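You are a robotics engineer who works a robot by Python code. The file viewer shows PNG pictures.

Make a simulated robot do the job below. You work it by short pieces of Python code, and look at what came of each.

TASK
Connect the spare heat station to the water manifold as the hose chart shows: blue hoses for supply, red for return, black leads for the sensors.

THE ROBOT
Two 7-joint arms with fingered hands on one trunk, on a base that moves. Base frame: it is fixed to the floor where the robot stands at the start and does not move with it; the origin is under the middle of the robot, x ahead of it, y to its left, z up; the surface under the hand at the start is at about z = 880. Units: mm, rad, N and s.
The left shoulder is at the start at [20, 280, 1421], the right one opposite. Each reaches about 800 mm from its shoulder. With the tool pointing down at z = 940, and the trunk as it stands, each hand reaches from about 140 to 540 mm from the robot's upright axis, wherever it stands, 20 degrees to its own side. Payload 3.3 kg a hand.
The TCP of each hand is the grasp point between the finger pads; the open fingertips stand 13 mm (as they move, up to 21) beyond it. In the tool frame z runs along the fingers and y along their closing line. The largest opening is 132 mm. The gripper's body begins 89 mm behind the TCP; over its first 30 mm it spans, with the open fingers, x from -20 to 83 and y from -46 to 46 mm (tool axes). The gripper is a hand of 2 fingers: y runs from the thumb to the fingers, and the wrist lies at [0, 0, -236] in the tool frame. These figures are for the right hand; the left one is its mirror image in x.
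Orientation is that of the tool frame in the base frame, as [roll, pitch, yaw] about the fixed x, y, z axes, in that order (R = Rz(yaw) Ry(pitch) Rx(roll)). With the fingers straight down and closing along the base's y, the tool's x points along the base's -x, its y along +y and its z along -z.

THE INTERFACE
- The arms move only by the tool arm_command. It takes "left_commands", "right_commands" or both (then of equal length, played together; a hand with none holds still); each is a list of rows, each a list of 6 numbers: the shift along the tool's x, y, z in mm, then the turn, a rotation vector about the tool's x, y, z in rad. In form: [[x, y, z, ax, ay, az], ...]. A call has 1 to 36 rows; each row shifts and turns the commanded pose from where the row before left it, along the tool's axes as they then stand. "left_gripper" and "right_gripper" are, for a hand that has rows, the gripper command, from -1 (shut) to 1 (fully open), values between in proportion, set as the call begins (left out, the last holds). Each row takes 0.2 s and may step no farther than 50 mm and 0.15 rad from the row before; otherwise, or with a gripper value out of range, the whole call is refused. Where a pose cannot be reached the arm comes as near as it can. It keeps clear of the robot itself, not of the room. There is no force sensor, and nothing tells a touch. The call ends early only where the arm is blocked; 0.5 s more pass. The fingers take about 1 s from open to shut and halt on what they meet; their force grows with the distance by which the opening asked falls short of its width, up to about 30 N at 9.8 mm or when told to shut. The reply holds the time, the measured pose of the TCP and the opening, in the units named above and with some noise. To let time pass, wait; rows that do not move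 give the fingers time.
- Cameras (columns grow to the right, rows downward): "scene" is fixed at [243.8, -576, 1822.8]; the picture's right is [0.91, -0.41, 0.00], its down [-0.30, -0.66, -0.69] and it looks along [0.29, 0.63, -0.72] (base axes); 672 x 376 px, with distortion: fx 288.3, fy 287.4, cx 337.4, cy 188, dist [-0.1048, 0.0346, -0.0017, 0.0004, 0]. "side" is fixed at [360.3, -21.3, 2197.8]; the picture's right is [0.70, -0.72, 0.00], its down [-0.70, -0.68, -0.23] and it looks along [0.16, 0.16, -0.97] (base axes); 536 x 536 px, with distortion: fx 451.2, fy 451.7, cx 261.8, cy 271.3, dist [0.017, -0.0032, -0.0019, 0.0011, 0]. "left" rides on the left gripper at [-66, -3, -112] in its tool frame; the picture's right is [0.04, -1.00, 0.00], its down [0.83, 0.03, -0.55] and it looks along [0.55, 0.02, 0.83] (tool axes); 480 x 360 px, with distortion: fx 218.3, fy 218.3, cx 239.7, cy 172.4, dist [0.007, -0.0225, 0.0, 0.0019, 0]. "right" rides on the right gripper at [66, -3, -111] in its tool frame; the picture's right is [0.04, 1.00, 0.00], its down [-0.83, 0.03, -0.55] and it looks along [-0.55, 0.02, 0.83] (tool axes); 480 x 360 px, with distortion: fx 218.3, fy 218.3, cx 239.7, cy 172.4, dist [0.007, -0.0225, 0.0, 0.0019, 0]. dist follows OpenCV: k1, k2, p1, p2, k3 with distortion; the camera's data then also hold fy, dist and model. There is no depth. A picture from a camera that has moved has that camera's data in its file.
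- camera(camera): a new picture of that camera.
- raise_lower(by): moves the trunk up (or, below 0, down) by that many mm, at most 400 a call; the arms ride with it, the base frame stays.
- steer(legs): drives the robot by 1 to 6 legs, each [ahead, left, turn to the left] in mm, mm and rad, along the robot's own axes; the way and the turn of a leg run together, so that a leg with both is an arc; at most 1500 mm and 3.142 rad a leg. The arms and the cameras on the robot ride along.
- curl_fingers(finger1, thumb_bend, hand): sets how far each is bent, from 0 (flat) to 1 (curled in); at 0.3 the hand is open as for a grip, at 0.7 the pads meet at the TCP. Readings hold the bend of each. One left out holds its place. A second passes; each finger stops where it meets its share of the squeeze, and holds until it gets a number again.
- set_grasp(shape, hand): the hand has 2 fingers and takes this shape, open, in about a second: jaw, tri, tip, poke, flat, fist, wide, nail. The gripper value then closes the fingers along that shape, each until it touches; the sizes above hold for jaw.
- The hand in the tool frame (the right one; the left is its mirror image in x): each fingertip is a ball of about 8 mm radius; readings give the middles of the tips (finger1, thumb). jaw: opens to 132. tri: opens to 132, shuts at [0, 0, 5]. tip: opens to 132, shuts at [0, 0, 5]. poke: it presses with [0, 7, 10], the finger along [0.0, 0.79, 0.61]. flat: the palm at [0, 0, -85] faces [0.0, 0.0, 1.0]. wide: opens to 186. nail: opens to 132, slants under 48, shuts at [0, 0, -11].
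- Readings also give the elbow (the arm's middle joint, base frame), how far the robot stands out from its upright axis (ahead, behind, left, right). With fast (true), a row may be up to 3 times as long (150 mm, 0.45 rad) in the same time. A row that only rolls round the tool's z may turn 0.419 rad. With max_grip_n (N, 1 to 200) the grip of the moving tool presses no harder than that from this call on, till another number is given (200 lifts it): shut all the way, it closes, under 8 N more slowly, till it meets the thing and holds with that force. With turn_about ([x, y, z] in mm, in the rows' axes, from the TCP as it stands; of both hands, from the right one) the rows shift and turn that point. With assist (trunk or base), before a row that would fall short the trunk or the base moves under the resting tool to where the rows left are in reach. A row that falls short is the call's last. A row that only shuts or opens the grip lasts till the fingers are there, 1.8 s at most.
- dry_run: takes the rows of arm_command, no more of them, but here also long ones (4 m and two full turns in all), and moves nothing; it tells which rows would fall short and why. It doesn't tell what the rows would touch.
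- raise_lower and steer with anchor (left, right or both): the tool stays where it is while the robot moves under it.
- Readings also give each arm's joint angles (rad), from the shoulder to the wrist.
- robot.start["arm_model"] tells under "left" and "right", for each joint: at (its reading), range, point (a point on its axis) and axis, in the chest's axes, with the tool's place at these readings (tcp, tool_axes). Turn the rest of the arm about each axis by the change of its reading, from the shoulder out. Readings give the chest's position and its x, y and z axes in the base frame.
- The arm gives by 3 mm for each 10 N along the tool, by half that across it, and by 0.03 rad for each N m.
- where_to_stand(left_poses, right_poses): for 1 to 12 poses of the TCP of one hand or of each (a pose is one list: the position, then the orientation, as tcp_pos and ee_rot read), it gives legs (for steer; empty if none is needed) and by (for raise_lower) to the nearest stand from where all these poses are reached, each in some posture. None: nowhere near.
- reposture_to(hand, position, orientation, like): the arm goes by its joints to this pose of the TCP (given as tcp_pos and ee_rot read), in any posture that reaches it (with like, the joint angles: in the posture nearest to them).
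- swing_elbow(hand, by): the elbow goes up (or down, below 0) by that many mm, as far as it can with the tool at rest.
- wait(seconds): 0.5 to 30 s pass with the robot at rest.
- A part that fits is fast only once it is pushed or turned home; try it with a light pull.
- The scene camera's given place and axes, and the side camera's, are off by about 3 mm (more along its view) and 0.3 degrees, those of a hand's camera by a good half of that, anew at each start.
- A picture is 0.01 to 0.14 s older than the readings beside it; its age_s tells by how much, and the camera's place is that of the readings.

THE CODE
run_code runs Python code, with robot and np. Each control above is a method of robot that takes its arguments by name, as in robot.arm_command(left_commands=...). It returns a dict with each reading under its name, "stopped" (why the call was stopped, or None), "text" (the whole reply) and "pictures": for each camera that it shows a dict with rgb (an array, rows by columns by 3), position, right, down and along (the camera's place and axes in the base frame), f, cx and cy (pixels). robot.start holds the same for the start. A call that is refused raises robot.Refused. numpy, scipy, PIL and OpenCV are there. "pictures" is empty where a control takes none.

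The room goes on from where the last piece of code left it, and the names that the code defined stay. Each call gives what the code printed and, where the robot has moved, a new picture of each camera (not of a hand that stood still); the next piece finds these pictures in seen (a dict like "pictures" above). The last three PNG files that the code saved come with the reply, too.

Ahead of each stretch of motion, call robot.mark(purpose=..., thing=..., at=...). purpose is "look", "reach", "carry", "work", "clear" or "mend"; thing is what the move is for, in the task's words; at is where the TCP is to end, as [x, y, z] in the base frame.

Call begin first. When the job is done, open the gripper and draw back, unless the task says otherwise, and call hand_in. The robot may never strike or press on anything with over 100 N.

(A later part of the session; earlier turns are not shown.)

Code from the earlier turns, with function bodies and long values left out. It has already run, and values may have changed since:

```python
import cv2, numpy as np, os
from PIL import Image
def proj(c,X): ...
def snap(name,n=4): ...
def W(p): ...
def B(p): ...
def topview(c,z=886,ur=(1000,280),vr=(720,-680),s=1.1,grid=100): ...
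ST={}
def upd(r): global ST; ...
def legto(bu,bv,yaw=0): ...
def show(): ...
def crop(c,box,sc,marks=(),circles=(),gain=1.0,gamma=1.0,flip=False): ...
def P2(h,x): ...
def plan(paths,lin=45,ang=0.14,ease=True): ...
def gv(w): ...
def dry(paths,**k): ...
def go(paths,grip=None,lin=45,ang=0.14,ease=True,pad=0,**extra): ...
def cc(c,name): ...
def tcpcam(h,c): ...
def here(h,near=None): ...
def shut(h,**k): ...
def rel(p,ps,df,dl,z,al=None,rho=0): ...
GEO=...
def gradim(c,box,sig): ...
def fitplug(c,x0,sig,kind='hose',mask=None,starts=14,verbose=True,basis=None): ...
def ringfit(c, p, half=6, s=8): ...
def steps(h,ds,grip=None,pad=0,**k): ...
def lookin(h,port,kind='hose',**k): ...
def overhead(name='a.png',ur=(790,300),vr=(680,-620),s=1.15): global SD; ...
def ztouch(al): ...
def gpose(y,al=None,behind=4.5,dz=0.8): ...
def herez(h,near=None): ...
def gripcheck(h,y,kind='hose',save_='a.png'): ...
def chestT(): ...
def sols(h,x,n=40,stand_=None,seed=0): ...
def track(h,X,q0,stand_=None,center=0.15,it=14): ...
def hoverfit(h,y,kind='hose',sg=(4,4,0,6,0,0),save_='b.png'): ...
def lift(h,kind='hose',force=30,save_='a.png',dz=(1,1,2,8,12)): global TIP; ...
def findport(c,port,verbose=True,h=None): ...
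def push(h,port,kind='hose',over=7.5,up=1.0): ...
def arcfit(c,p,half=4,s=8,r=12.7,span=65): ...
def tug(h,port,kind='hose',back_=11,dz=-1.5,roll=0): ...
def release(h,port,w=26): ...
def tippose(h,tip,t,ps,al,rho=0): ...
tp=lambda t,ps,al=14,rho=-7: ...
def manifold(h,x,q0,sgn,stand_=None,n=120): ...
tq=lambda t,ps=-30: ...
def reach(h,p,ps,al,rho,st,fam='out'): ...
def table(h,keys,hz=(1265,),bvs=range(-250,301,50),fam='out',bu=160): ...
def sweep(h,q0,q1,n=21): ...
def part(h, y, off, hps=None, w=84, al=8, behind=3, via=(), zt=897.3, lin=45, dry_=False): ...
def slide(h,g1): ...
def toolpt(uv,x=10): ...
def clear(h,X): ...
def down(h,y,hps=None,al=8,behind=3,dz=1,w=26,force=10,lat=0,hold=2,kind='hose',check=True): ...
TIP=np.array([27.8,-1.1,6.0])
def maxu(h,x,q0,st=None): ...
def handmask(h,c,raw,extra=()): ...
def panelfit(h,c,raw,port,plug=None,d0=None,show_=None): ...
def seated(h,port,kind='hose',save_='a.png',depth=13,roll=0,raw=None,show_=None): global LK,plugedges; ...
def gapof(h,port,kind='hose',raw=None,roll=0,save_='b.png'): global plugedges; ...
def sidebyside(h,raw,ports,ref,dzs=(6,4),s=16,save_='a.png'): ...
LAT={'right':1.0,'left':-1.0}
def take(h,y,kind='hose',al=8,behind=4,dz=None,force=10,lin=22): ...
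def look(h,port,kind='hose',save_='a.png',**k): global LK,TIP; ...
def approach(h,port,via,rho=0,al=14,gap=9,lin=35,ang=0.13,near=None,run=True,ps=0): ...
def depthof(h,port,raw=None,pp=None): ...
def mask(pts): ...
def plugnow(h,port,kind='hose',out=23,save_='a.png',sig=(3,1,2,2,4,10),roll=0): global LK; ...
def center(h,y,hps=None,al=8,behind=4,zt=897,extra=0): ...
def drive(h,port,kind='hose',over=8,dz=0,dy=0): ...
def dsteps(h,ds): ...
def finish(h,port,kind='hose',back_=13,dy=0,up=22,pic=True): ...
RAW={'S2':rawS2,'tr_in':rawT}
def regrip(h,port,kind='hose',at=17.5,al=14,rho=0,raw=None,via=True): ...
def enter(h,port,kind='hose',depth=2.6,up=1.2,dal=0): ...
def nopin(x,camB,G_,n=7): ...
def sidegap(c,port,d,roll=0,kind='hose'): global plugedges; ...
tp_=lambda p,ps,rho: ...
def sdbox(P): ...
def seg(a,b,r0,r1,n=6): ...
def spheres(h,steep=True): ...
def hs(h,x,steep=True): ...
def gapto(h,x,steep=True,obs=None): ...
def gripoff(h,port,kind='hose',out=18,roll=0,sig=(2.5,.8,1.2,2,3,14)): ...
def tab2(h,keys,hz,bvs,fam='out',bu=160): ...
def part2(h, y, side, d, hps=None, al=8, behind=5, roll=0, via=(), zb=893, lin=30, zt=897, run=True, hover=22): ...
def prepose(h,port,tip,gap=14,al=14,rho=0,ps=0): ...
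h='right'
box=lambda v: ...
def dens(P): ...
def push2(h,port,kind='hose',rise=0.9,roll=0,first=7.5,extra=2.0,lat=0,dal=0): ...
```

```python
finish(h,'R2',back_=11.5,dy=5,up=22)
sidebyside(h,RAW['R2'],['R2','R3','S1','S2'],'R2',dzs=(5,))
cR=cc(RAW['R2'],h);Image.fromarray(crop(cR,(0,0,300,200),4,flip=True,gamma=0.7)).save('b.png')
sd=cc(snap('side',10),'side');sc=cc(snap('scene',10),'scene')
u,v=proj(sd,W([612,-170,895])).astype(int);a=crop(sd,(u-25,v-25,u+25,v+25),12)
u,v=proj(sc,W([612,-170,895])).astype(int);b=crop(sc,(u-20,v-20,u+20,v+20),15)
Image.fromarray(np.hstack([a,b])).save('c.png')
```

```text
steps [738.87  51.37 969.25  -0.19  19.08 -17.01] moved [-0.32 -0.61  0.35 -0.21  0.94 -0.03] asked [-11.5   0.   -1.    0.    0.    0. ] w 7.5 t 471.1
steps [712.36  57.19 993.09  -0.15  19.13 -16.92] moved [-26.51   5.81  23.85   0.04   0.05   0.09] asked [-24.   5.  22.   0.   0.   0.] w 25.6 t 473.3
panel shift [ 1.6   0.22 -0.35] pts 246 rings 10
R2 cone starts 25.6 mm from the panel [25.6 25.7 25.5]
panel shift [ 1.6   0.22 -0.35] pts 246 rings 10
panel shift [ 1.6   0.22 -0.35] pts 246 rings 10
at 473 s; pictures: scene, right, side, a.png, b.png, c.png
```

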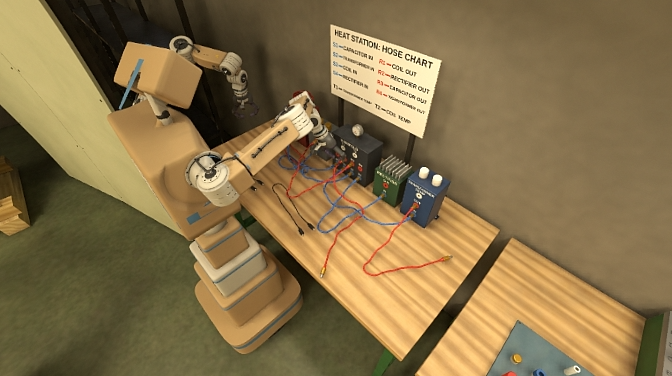

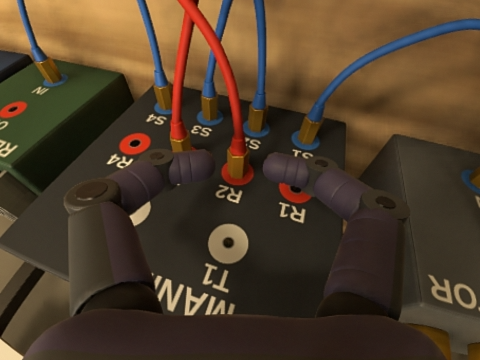

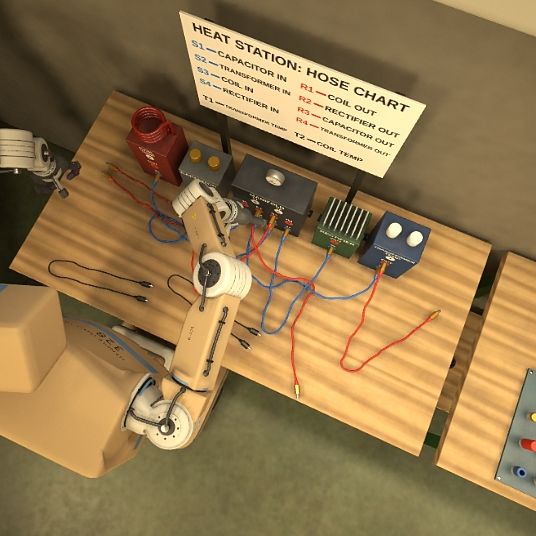

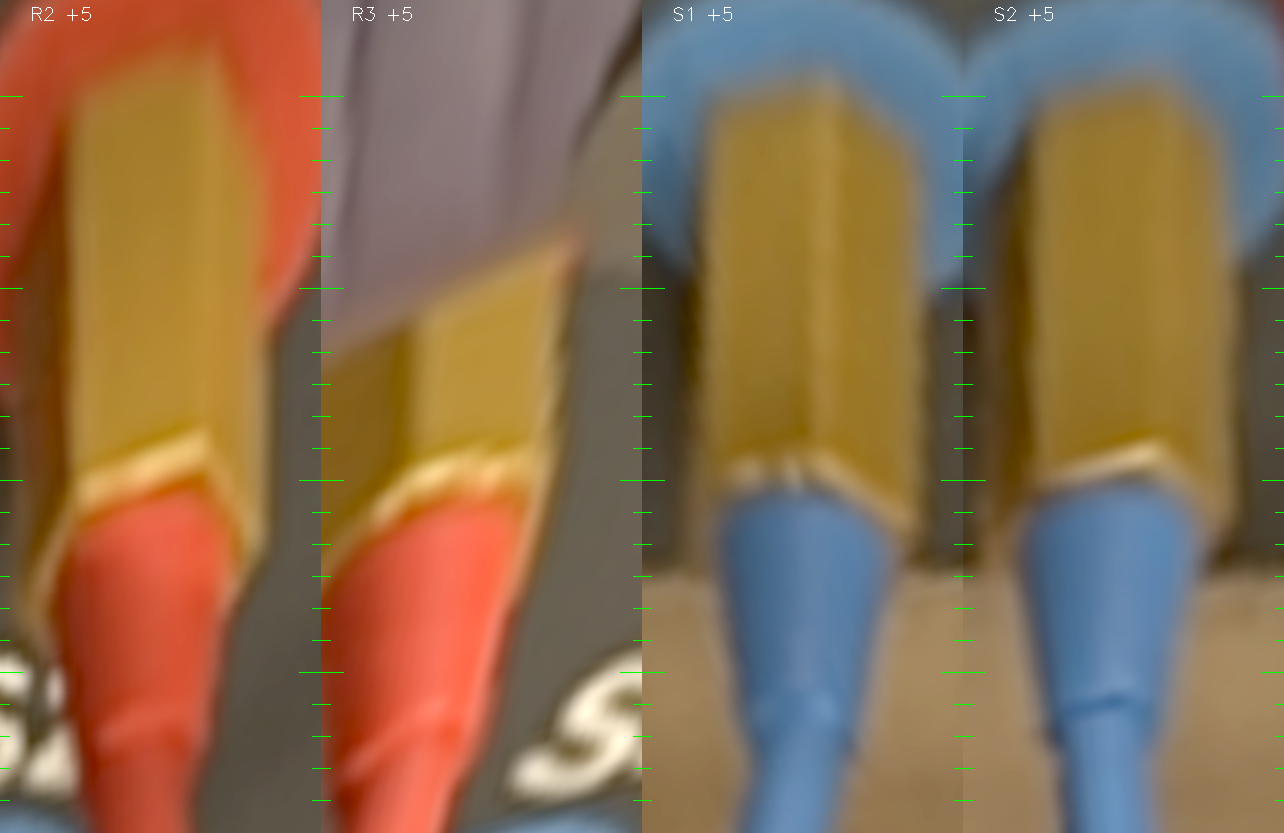

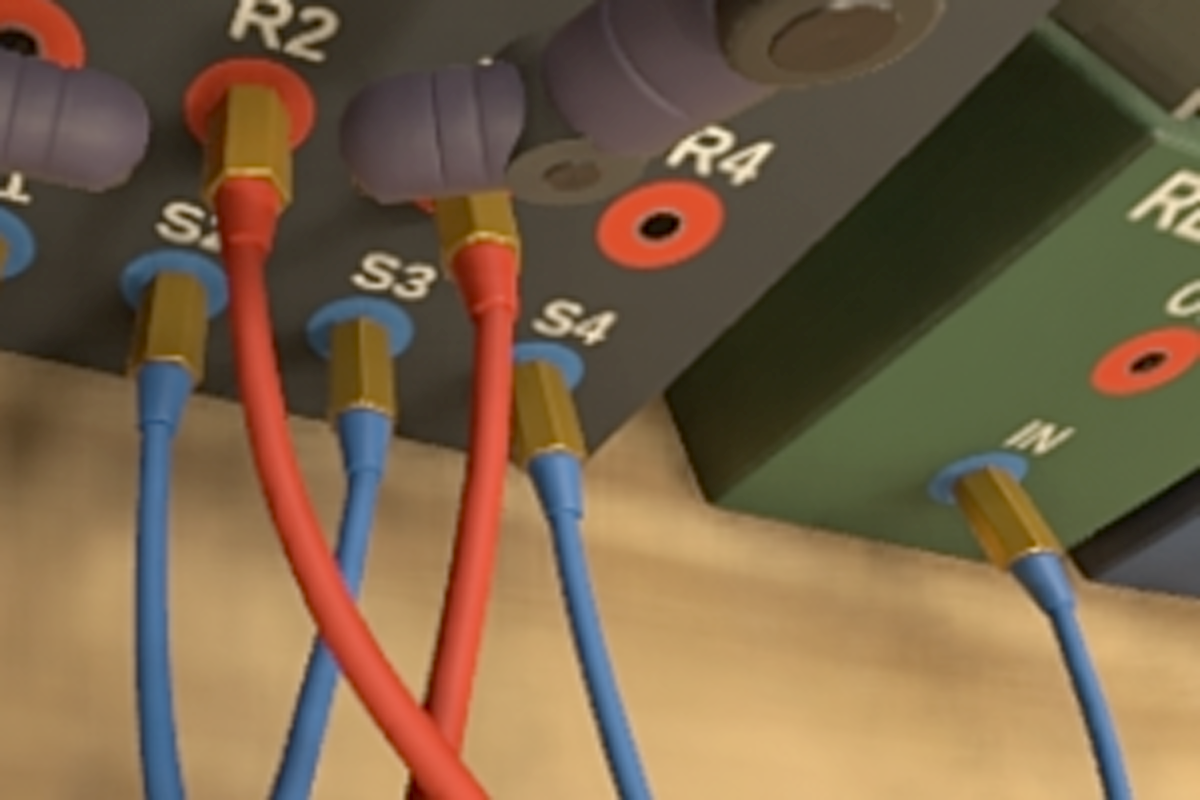

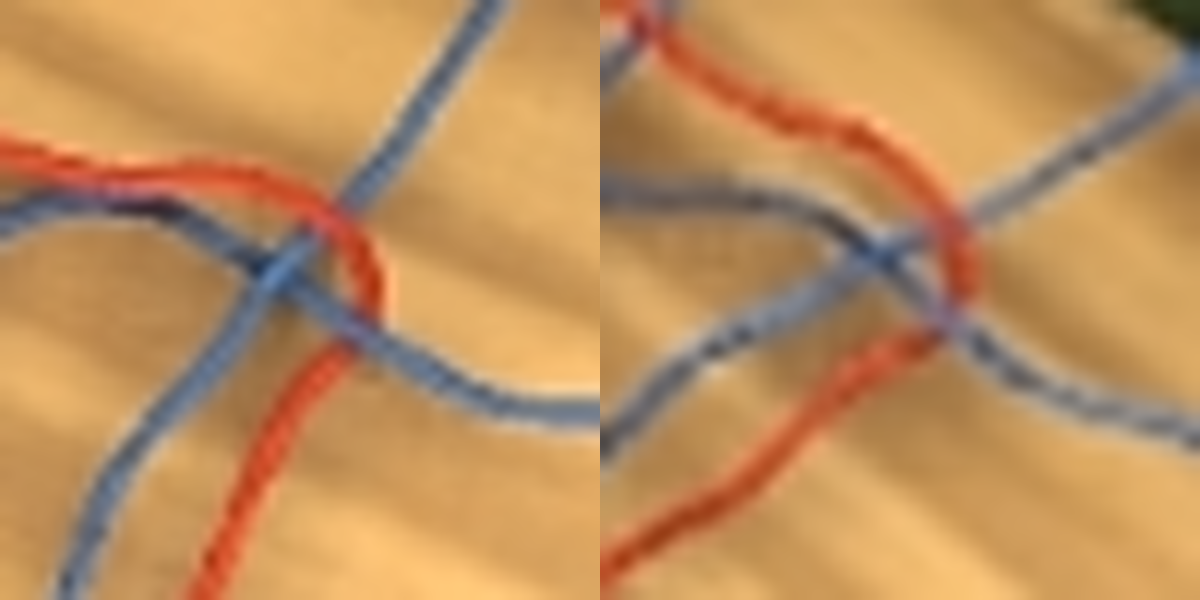

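```python
cL=cc(snap('left',6),'left')
yF=fitplug(cL,[724,547,886.8,85,0,0],(6,6,0,8,0,0));yN=fitplug(cL,[690,545,886.8,80,0,0],(6,6,0,8,0,0))
overhead('b.png',(800,500),(680,120),2.4)
st=(159.1,261.3,1266,0)
for ps in(84,76,68):
  for al in(8,14,20):
    s=''
    for rho in(0,-3,-6):
        g=rel(yF[:2],ps,12*np.sin(np.radians(al))-5,-1,ztouch(al),al,rho);q,e,mg=reach('left',g[:3],ps,al,rho,st);s+='   rho%d e%.1f mg%.2f q4 %.2f'%(rho,e,mg,q[3])
    print(ps,al,s)
print(ST['trunk travel left (down, up)'])
```

```text
fit [726.83 544.91 886.8   79.88   0.     0.  ] score -0.696 next [-0.    0.01  0.   -0.03  0.    0.  ] -0.696
fit [692.14 543.54 886.8   72.91   0.     0.  ] score -0.619 next [-0.    0.01  0.   -0.02  0.    0.  ] -0.619
84 8    rho0 e326.1 mg0.00 q4 0.34   rho-3 e221.2 mg0.00 q4 0.37   rho-6 e77.5 mg0.00 q4 0.37
84 14    rho0 e371.6 mg0.00 q4 0.39   rho-3 e279.3 mg0.00 q4 0.39   rho-6 e154.6 mg0.00 q4 0.38
84 20    rho0 e422.8 mg0.00 q4 0.43   rho-3 e345.4 mg0.00 q4 0.43   rho-6 e245.7 mg0.00 q4 0.40
76 8    rho0 e285.9 mg0.00 q4 0.36   rho-3 e165.8 mg0.00 q4 0.37   rho-6 e0.0 mg0.01 q4 0.39
76 14    rho0 e309.6 mg0.00 q4 0.40   rho-3 e193.4 mg0.00 q4 0.39   rho-6 e20.7 mg0.00 q4 0.37
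76 20    rho0 e345.2 mg0.00 q4 0.43   rho-3 e240.3 mg0.00 q4 0.40   rho-6 e84.5 mg0.00 q4 0.36
68 8    rho0 e241.1 mg0.00 q4 0.37   rho-3 e104.9 mg0.00 q4 0.37   rho-6 e0.0 mg0.16 q4 0.40
68 14    rho0 e233.5 mg0.00 q4 0.39   rho-3 e82.5 mg0.00 q4 0.37   rho-6 e0.0 mg0.29 q4 0.38
68 20    rho0 e241.2 mg0.00 q4 0.40   rho-3 e83.5 mg0.00 q4 0.36   rho-6 e0.0 mg0.29 q4 0.33
[-548.0, 213.0]
at 473 s; pictures: b.png
```

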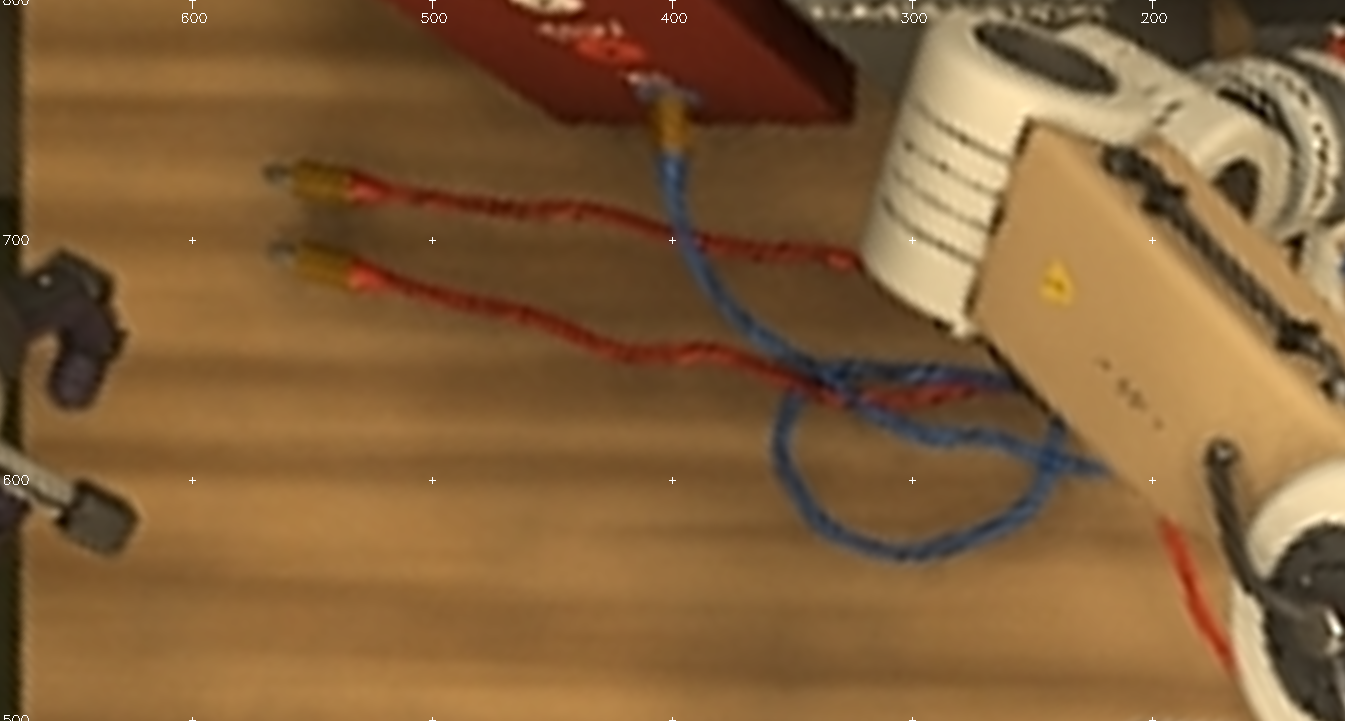

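```python
THING='red hose R1 - COIL OUT';h='left';CURH='left'
TH_=[0,-50.5,5.4]
k0=tippose(h,[708.8,541,893],TH_,78,8,-16);k1=tippose(h,[670,543,892],TH_,82,7,-9);k2=tippose(h,[645,546,891.3],TH_,84,6,-1);k3=tippose(h,[615,546,891.3],TH_,88,6,0);k4=tippose(h,[588,543,891.3],TH_,92,6,0)
for k in(k0+[0,0,25,0,0,0],k0,k1,k2,k3,k4):
    p,R=P2(h,k);q,e,mg=reach(h,k[:3],*k[3:],st);print(k,'far finger',B(p+R@np.array([0,50,5])),'e%.1f mg%.2f q4 %.2f'%(e,mg,q[3]))
xl=here('left');xr=here('right')
PR=[xr,np.r_[670,50,1030,10,15,-8],np.r_[560,-10,1040,60,10,0]]
P={'left':[xl,np.r_[690,545,975,72,9,-10],k0+[0,0,28,0,0,0]],'right':PR}
dry(P,lin=42);dry({'left':P['left']+[k0,k1,k2,k3,k4]},lin=25)
```

```text
[754.68 530.48 937.06  78.     8.   -16.  ] far finger [803.18 520.88 946.08] e0.0 mg0.24 q4 0.57
[754.68 530.48 912.06  78.     8.   -16.  ] far finger [803.18 520.88 921.08] e0.0 mg0.29 q4 0.50
[718.47 535.52 905.19  82.     7.    -9.  ] far finger [768.23 529.15 908.11] e0.0 mg0.19 q4 0.51
[695.06 540.17 897.55  84.     6.    -1.  ] far finger [744.92 535.46 893.45] e0.0 mg0.14 q4 0.46
[665.45 543.67 896.67  88.     6.     0.  ] far finger [715.44 542.45 891.7 ] e0.0 mg0.11 q4 0.67
[638.49 544.2  896.67  92.     6.     0.  ] far finger [688.44 546.47 891.7 ] e0.0 mg0.13 q4 1.01
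9 rows: every row is in reach
left fingertips at the last pose, as now bent (base frame): [[542.0, 756.0, 956.0], [502.0, 751.0, 945.0]]
right fingertips at the last pose, as now bent (base frame): [[508.0, 183.0, 1050.0], [550.0, 176.0, 1050.0]]
15 rows: every row is in reach
left fingertips at the last pose, as now bent (base frame): [[431.0, 736.0, 908.0], [392.0, 720.0, 908.0]]
at 473 s; pictures: scene, side
```

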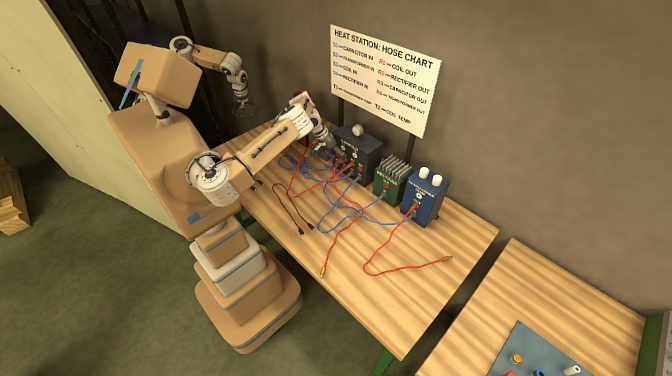

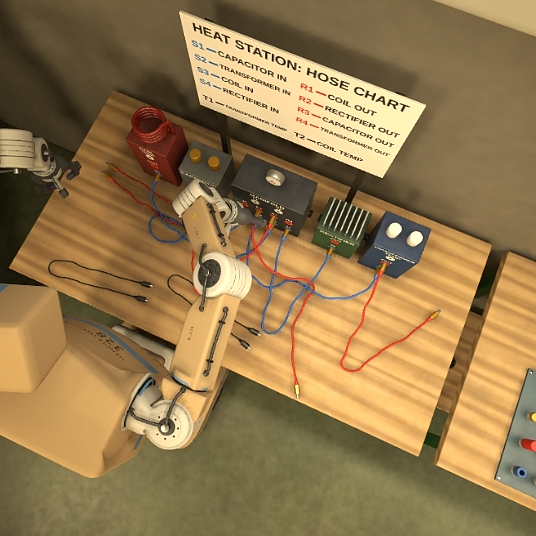

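```python
PR=[xr,np.r_[665,48,1030,14,15,-8],np.r_[540,-30,1040,70,10,0]]
P={'left':[xl,np.r_[690,548,975,72,9,-10],k0+[0,0,24,0,0,0]],'right':PR}
X=plan({h:P['left']+[k0,k1,k2,k3,k4]},lin=20)[h];print([round(gapto(h,x)[0]) for x in X])
r=dry(P,lin=42)
if 'every row' in r['text'] and min(gapto(h,x)[0] for x in X)>8:
    robot.mark(purpose='reach',thing=THING,at=W(k0[:3]).tolist())
    go(P,grip={'left':gv(84)},lin=42)
    raw=snap(h,4);c=cc(raw,h);yF=fitplug(c,yF,(5,5,0,6,0,0));yN=fitplug(c,yN,(5,5,0,6,0,0));p,R=tcpcam(h,raw);th=B(p+R@np.array(ST['left_fingertips'][1]));print('thumb',th)
    Image.fromarray(topview(c,886,(790,620),(640,460),4,50)).save('a.png')
```

```text
[128, 119, 106, 94, 83, 73, 66, 62, 60, 44, 28, 20, 28, 37, 43, 53, 66, 78, 85]
11 rows: every row is in reach
left fingertips at the last pose, as now bent (base frame): [[542.0, 756.0, 952.0], [502.0, 751.0, 941.0]]
right fingertips at the last pose, as now bent (base frame): [[496.0, 154.0, 1050.0], [539.0, 154.0, 1050.0]]
left 11 rows -> [752.33 528.76 937.9   77.93   8.   -16.16] err [-2.35 -1.72  1.84 -0.07 -0.   -0.16] w 83.7 q [ 1.67  0.18 -2.18  0.83 -0.99  0.19  2.15]
right 11 rows -> [ 537.47  -31.32 1038.1    70.25   10.08    0.09] err [-2.53 -1.32 -1.9   0.25  0.08  0.09] w 25.8 q [ 2.08  0.86 -2.01  1.97 -1.22  0.3  -0.11]
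fit [726.57 544.88 886.8   81.65   0.     0.  ] score -0.660 next [ 0.01  0.01  0.   -0.    0.    0.  ] -0.660
fit [692.13 543.6  886.8   74.6    0.     0.  ] score -0.555 next [-0.01  0.    0.   -0.03  0.    0.  ] -0.555
thumb [707.46 539.96 920.83]
at 477 s; pictures: scene, right, left, side, a.png
```

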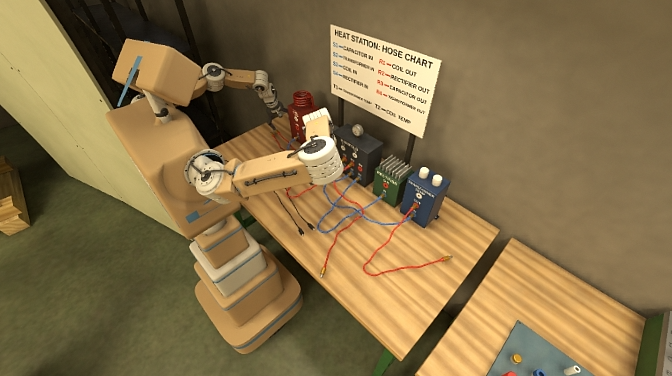

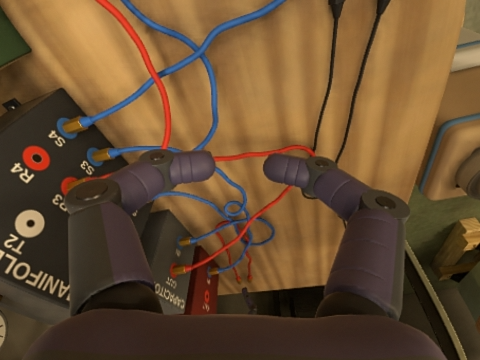

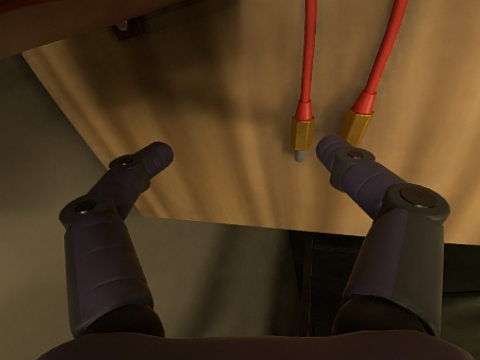

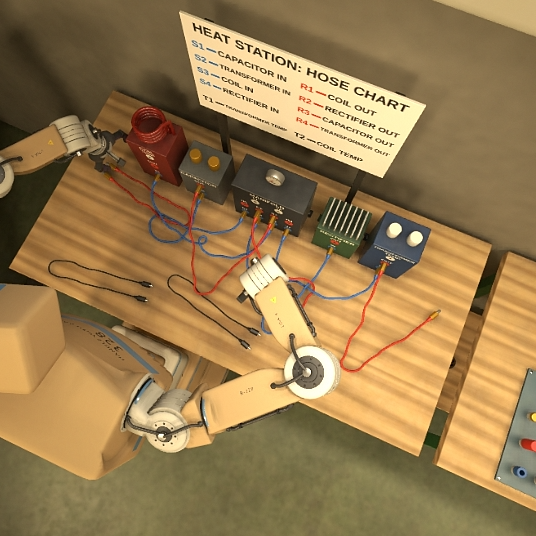

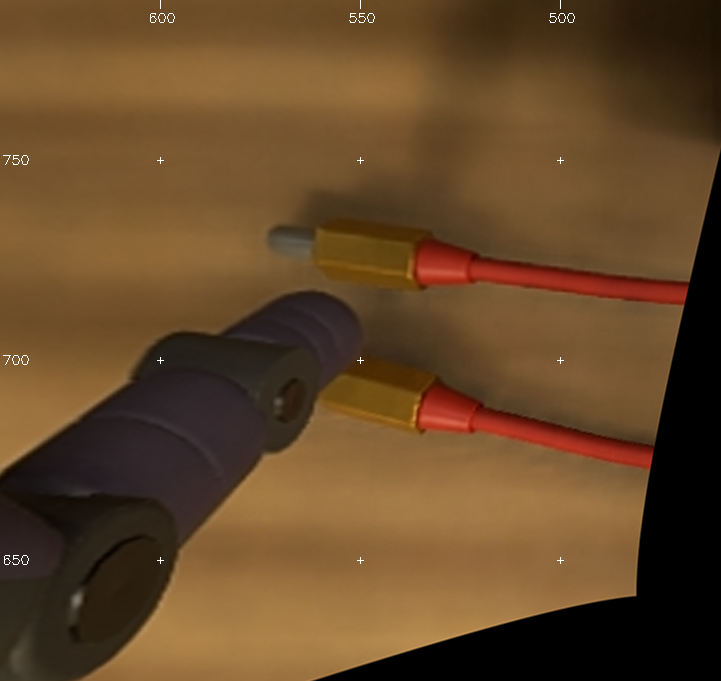

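```python
x0=here(h);path=[x0,k0+[0,0,6,0,0,0],k0*.88+k1*.12+[0,0,-0.5,0,0,0],k1,k2,k3,k4]
r=dry({h:path},lin=14)
if 'every row' in r['text']:
    robot.mark(purpose='work',thing='draw the plugs of '+THING+' within reach',at=W(k4[:3]).tolist())
    go({h:path},lin=14)
    raw=snap(h,4);c=cc(raw,h)
    Image.fromarray(topview(c,886,(760,530),(640,440),3.5,50)).save('a.png')
```

```text
12 rows: every row is in reach
left fingertips at the last pose, as now bent (base frame): [[458.0, 749.0, 889.0], [364.0, 711.0, 889.0]]
left 12 rows -> [637.74 545.88 893.8   91.85   5.84  -0.09] err [-0.75  1.68 -2.87 -0.15 -0.16 -0.09] w 84.3 q [ 1.59  0.32 -1.99  1.05 -1.27  0.13  2.37]
at 480 s; pictures: scene, left, side, a.png
```

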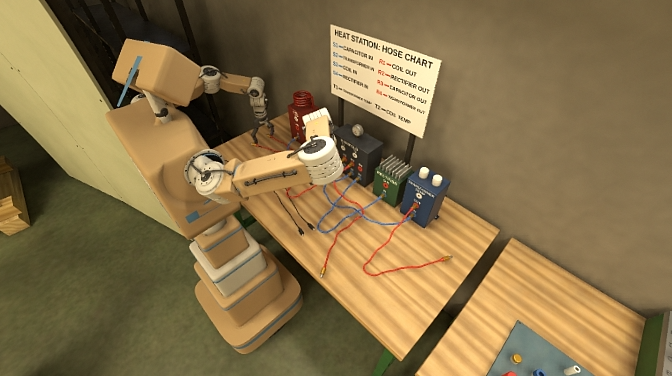

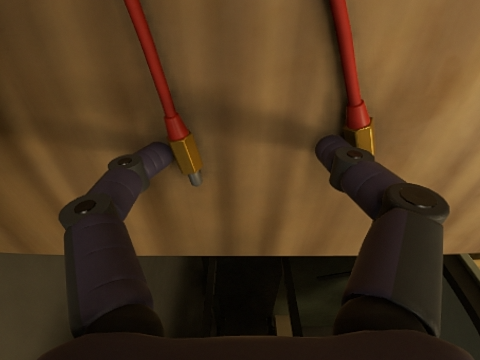

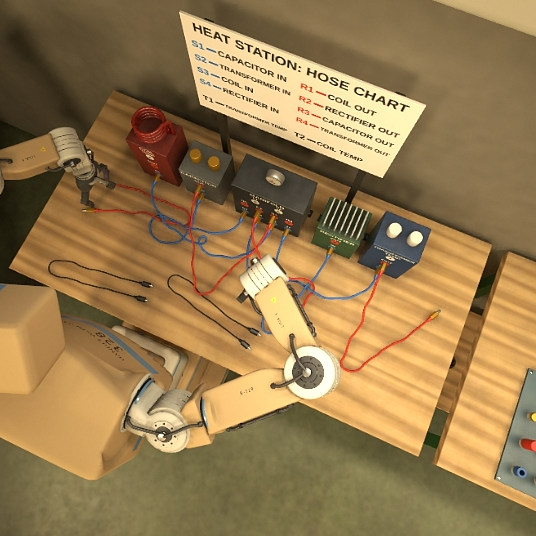

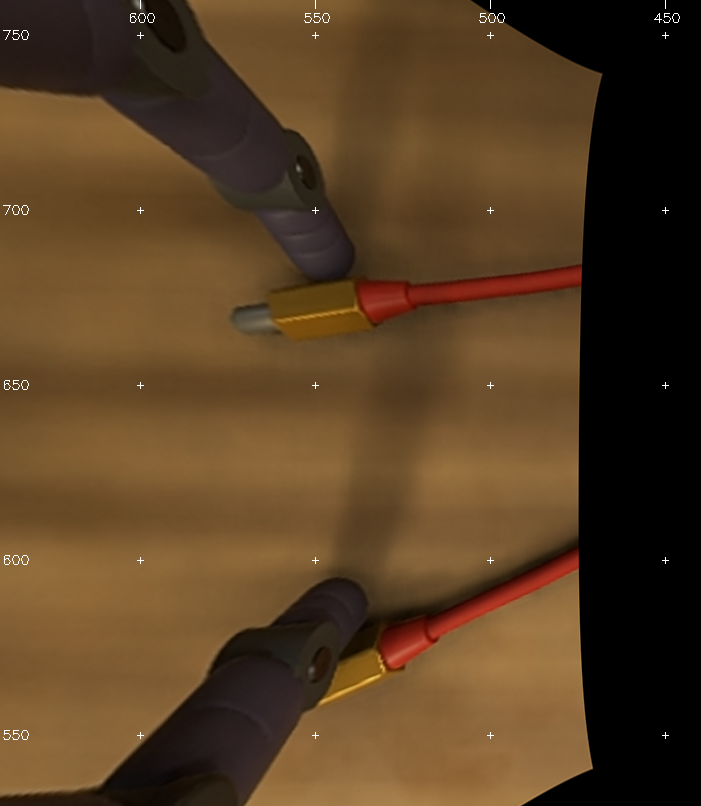

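```python
yF=fitplug(c,[672,547,886.8,97,0,0],(4,4,0,6,0,20))
robot.mark(purpose='reach',thing=THING,at=W([672,542,878]).tolist())
center(h,yF,behind=5,zt=897)
yF=hoverfit(h,yF,sg=(4,4,0,6,0,15),save_='b.png')
g=rel(yF[:2],yF[3],-3.3,-1,877.5,8);print(reach(h,g[:3],*g[3:],st)[1:]);dry({h:[here(h),g]})
```

```text
fit [671.89 545.81 886.8   98.41   0.     0.75] score -0.671 next [-0.01  0.    0.    0.01  0.    0.23] -0.671
left 4 rows -> [673.64 538.07 897.4   98.61   8.14   0.37] err [-0.07 -2.25  0.4   0.2   0.14  0.37] w 85.2 q [ 1.52 -0.03 -2.35  0.42 -1.25  0.56  2.28]
fit [672.84 546.92 886.8   98.81   0.     1.43] score -0.688 next [ 0.01  0.    0.   -0.03  0.   -0.1 ] -0.688
(np.float64(4.415592892465079e-06), np.float64(0.15865629682462545))
1 rows: every row is in reach
left fingertips at the last pose, as now bent (base frame): [[490.0, 766.0, 871.0], [401.0, 716.0, 872.0]]
at 482 s; pictures: scene, left, side, b.png
```

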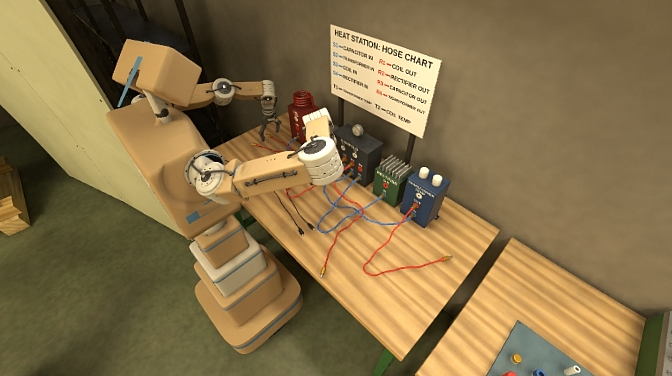

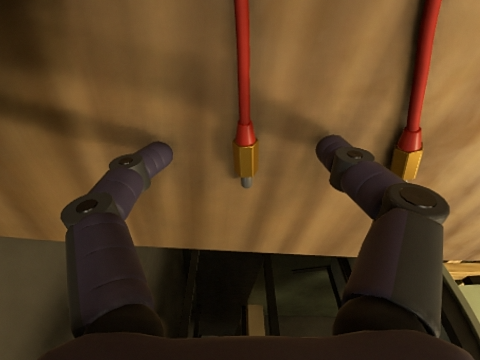

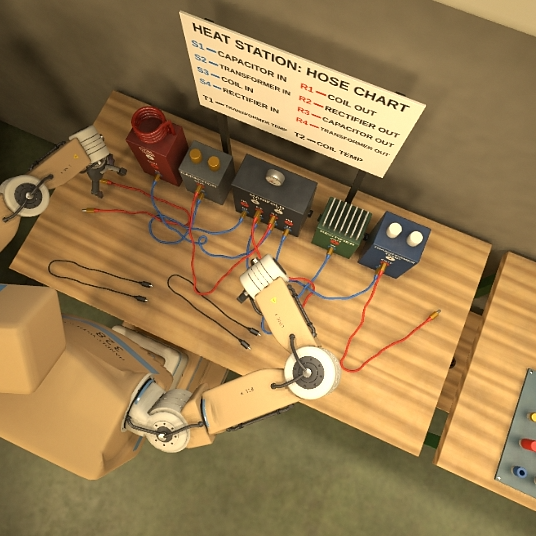

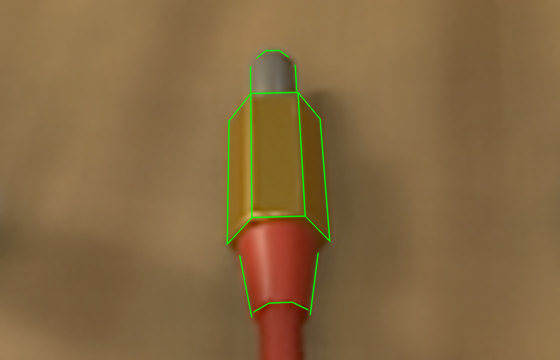

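```python
down(h,yF,behind=5,dz=0.0,lat=LAT[h],force=0)
x=herez(h,98);print(x,ST['left_joint angles'])
if x[2]<879.3:
    shut(h,max_grip_n=10)
    robot.mark(purpose='carry',thing=THING,at=W([715,387,965]).tolist())
    lift(h,'hose');print(TIP)
```

```text
down [673.43 543.66 876.8   99.09   7.73   0.16] err [-0.91 -0.12 -0.22  0.28 -0.27  0.16] [[-0.2, 18.1, -12.0], [0.0, -23.0, -11.6]]
[673.43 543.66 876.8   99.09   7.73   0.16] [1.478, -0.026, -2.353, 0.398, -1.206, 0.55, 2.293]
shut w 13.5 [[0.2, 14.3, -10.8], [0.3, -16.3, -11.6]] t 484.1
steps [672.47 541.81 899.12  98.95   7.96   0.06] moved [-0.25 -1.19 21.62 -0.1   0.15 -0.11] asked [ 0.  0. 24.  0.  0.  0.] w 7.9 t 485.7
fit [669.13 546.01 906.2   98.29   3.73  -7.93] score -0.714 next [ 0.03 -0.11  0.12  0.03 -0.09 -0.02] -0.714
 in hand (fwd,left,up) [5.6  2.65 6.36] yaw/pitch/roll [-0.66 -4.23 -8.07] tip [31.53  2.36  4.44]
[[0.4, 9.1, -13.6], [0.0, -14.9, -11.8]]
[31.53  2.36  4.44]
at 486 s; pictures: scene, left, side, a.png
```

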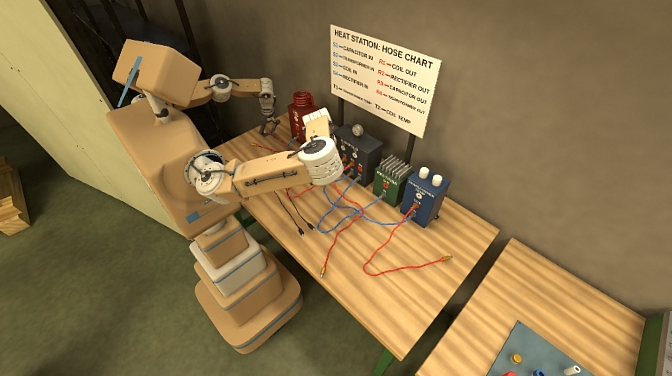

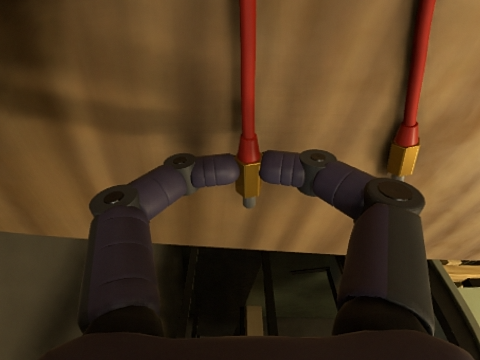

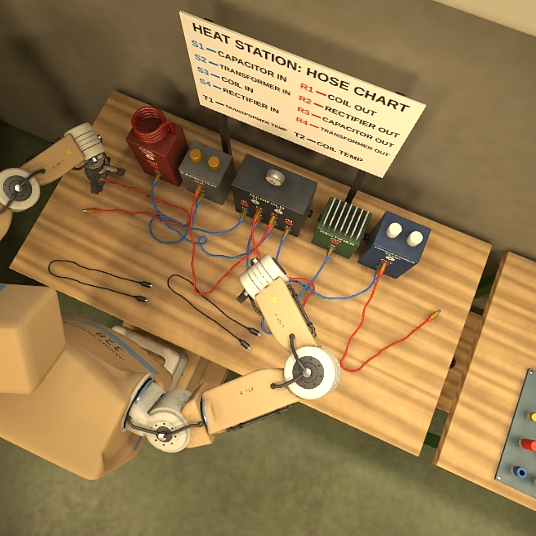

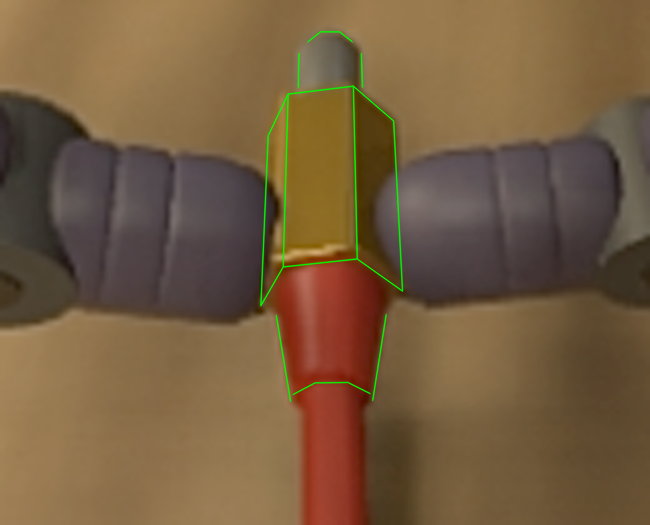

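```python
x0=here(h,98);path=[x0,np.r_[655,548,940,75,9,0],np.r_[645,556,985,12,12,0]]
r=dry({h:path},lin=40)
if 'every row' in r['text']:
    go({h:path},lin=40)
    upd(robot.steer(legs=[legto(160.5,105)]));show()
    if approach(h,'coil_out',[],near=0,al=13,gap=5): look(h,'coil_out')
    overhead('b.png',(790,300),(680,-300),1.5)
```

```text
13 rows: every row is in reach
left fingertips at the last pose, as now bent (base frame): [[418.0, 734.0, 999.0], [405.0, 755.0, 998.0]]
left 13 rows -> [645.08 555.76 986.1   11.94  11.92   0.03] err [ 0.08 -0.24  1.1  -0.06 -0.08  0.03] w 6.6 q [ 1.93  0.53 -2.15  1.57 -1.11  0.1   1.23]
t 491.0 stand [162.13 107.53   0.01] chest [120.6, 158.6, 1274.5]
left [646.63 402.28 986.5   11.96  11.92   0.15] w 7.3 q [ 1.93  0.53 -2.15  1.56 -1.11  0.1   1.23] tips [[-0.1, 10.1, -11.3], [-0.3, -13.8, -11.3]]
right [ 540.31 -183.88 1038.1    70.25   10.08    0.09] w 25.8 q [ 2.08  0.86 -2.01  1.97 -1.22  0.3  -0.11] tips [[-0.2, 21.1, -10.3], [-1.1, -22.5, -11.5]]
4 rows; clearance 27; every row is in reach
left 4 rows -> [716.35 387.95 960.5   -0.12  13.24  -0.09] err [ 2.01  1.45  0.13 -0.12  0.24 -0.09] w 7.4 q [ 1.79  0.35 -2.17  1.11 -1.    0.23  0.83]
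fit [718.98 391.21 968.23  -0.02  11.09   0.96] score -0.672 next [-1.19 -0.84  0.09  2.95  2.8  -7.2 ] -0.646
 in hand (fwd,left,up) [4.2  2.25 6.86] yaw/pitch/roll [ 0.13 -2.09  1.06] tip [30.18  2.31  5.91]
panel shift [ 2.48  2.59 -1.34] pts 58 rings 3
tip->port [ 6.59 -1.81  0.73] plug yaw/pitch [-0.02 11.09]
at 493 s; pictures: scene, right, left, side, a.png, b.png
```

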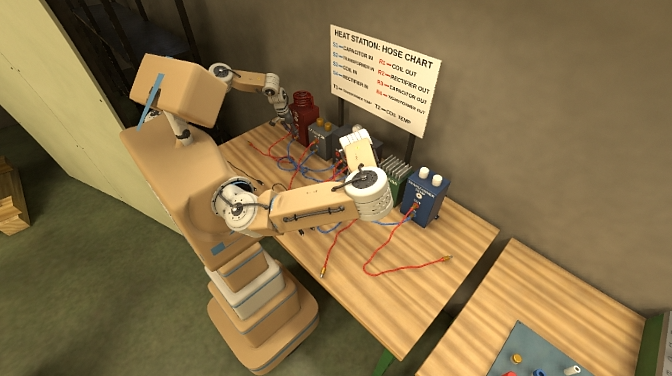

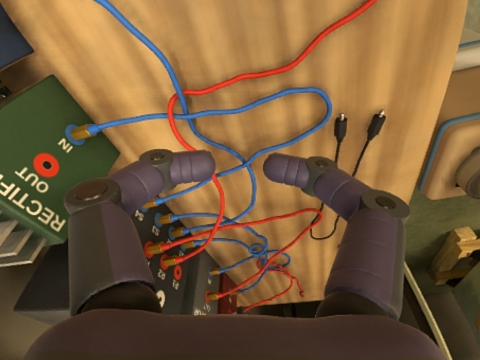

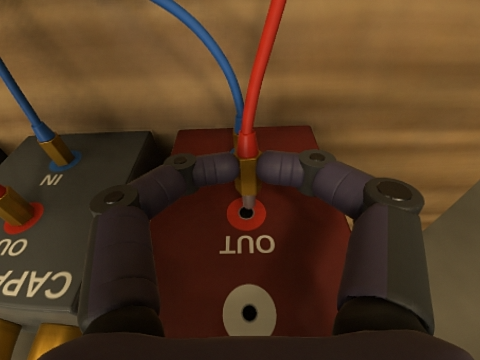

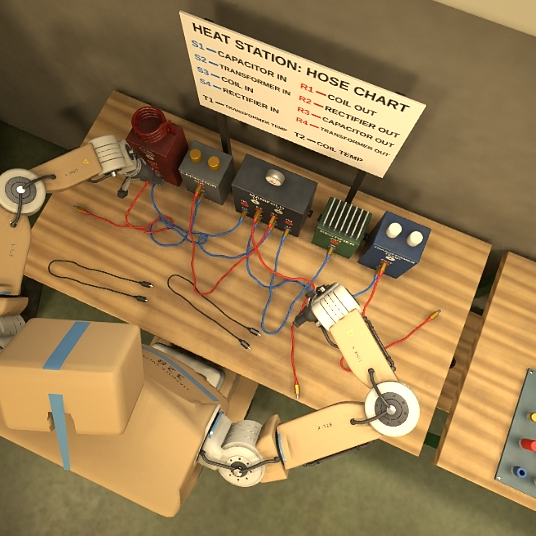

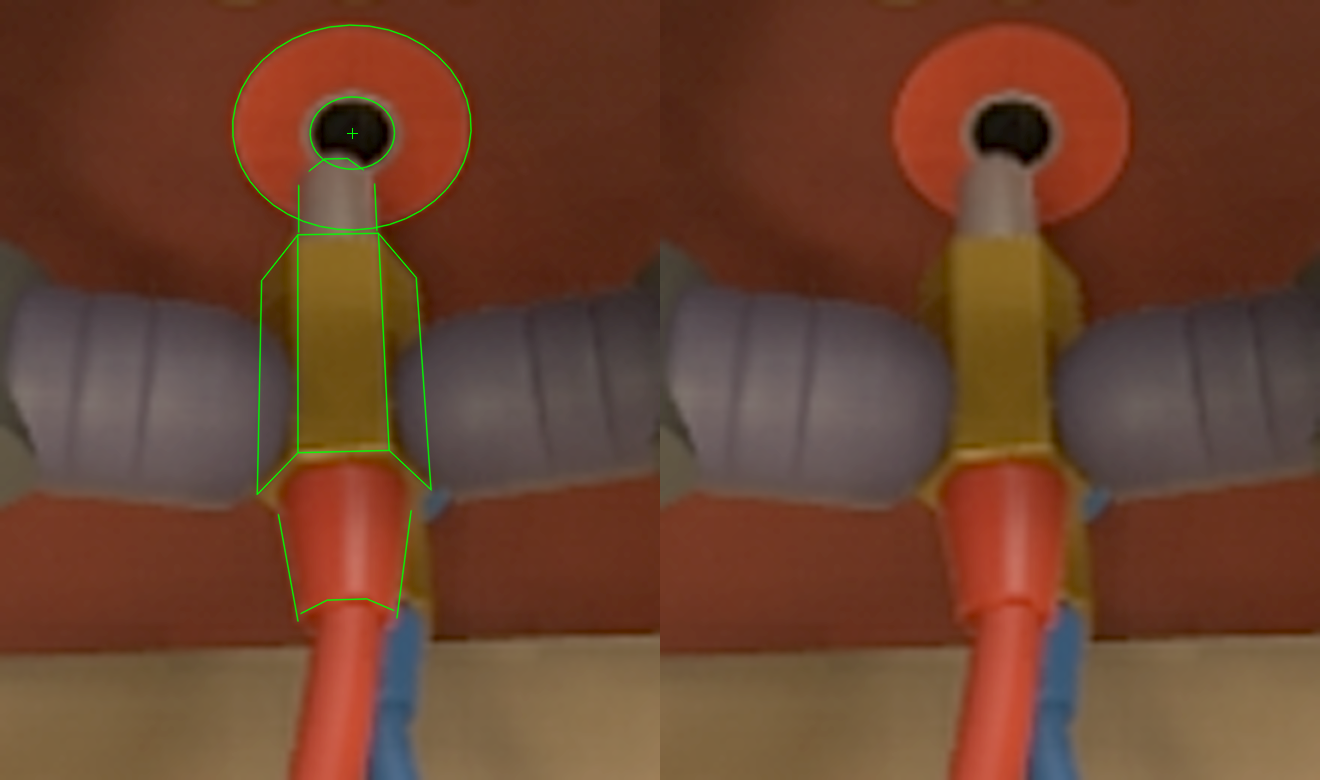

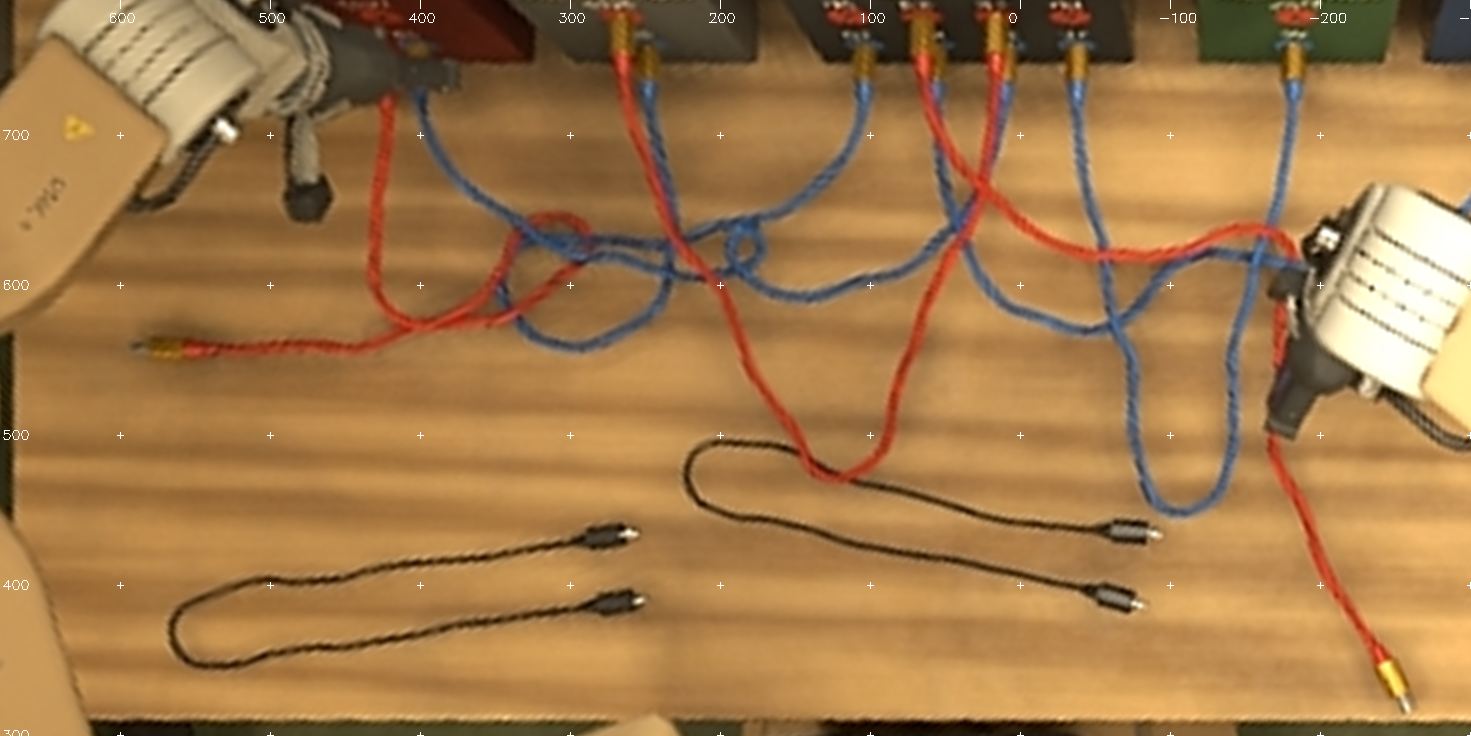

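```python
if dsteps(h,[(6.5,-2,1),(3.6,0,0),(0,0,8,0,-2,0),(8,0,0),(10,0,0)]): y=enter(h,'coil_out',depth=3.8,up=2.7,dal=-2);print(ST['chest position'])
```

```text
every row is in reach
steps [724.   386.12 965.94  -0.21  10.91  -0.44] moved [ 7.56 -2.84  5.34 -0.05 -2.27 -0.38] asked [10.15 -1.81  8.43  0.   -2.    0.  ] w 6.8 t 494.6
panel shift [ 2.68  1.77 -2.77] pts 60 rings 2
fit [728.18 388.46 971.39   0.73   3.3    0.09] score -0.669 next [ 0.04  0.01 -0.04  0.03  0.06  0.73] -0.669
tip-port [2.85 0.22 0.36] TCP-port [-27.28  -2.46  -6.59] w 6.8
[120.5, 159.0, 1271.8]
at 495 s; pictures: scene, left, side, a.png
```

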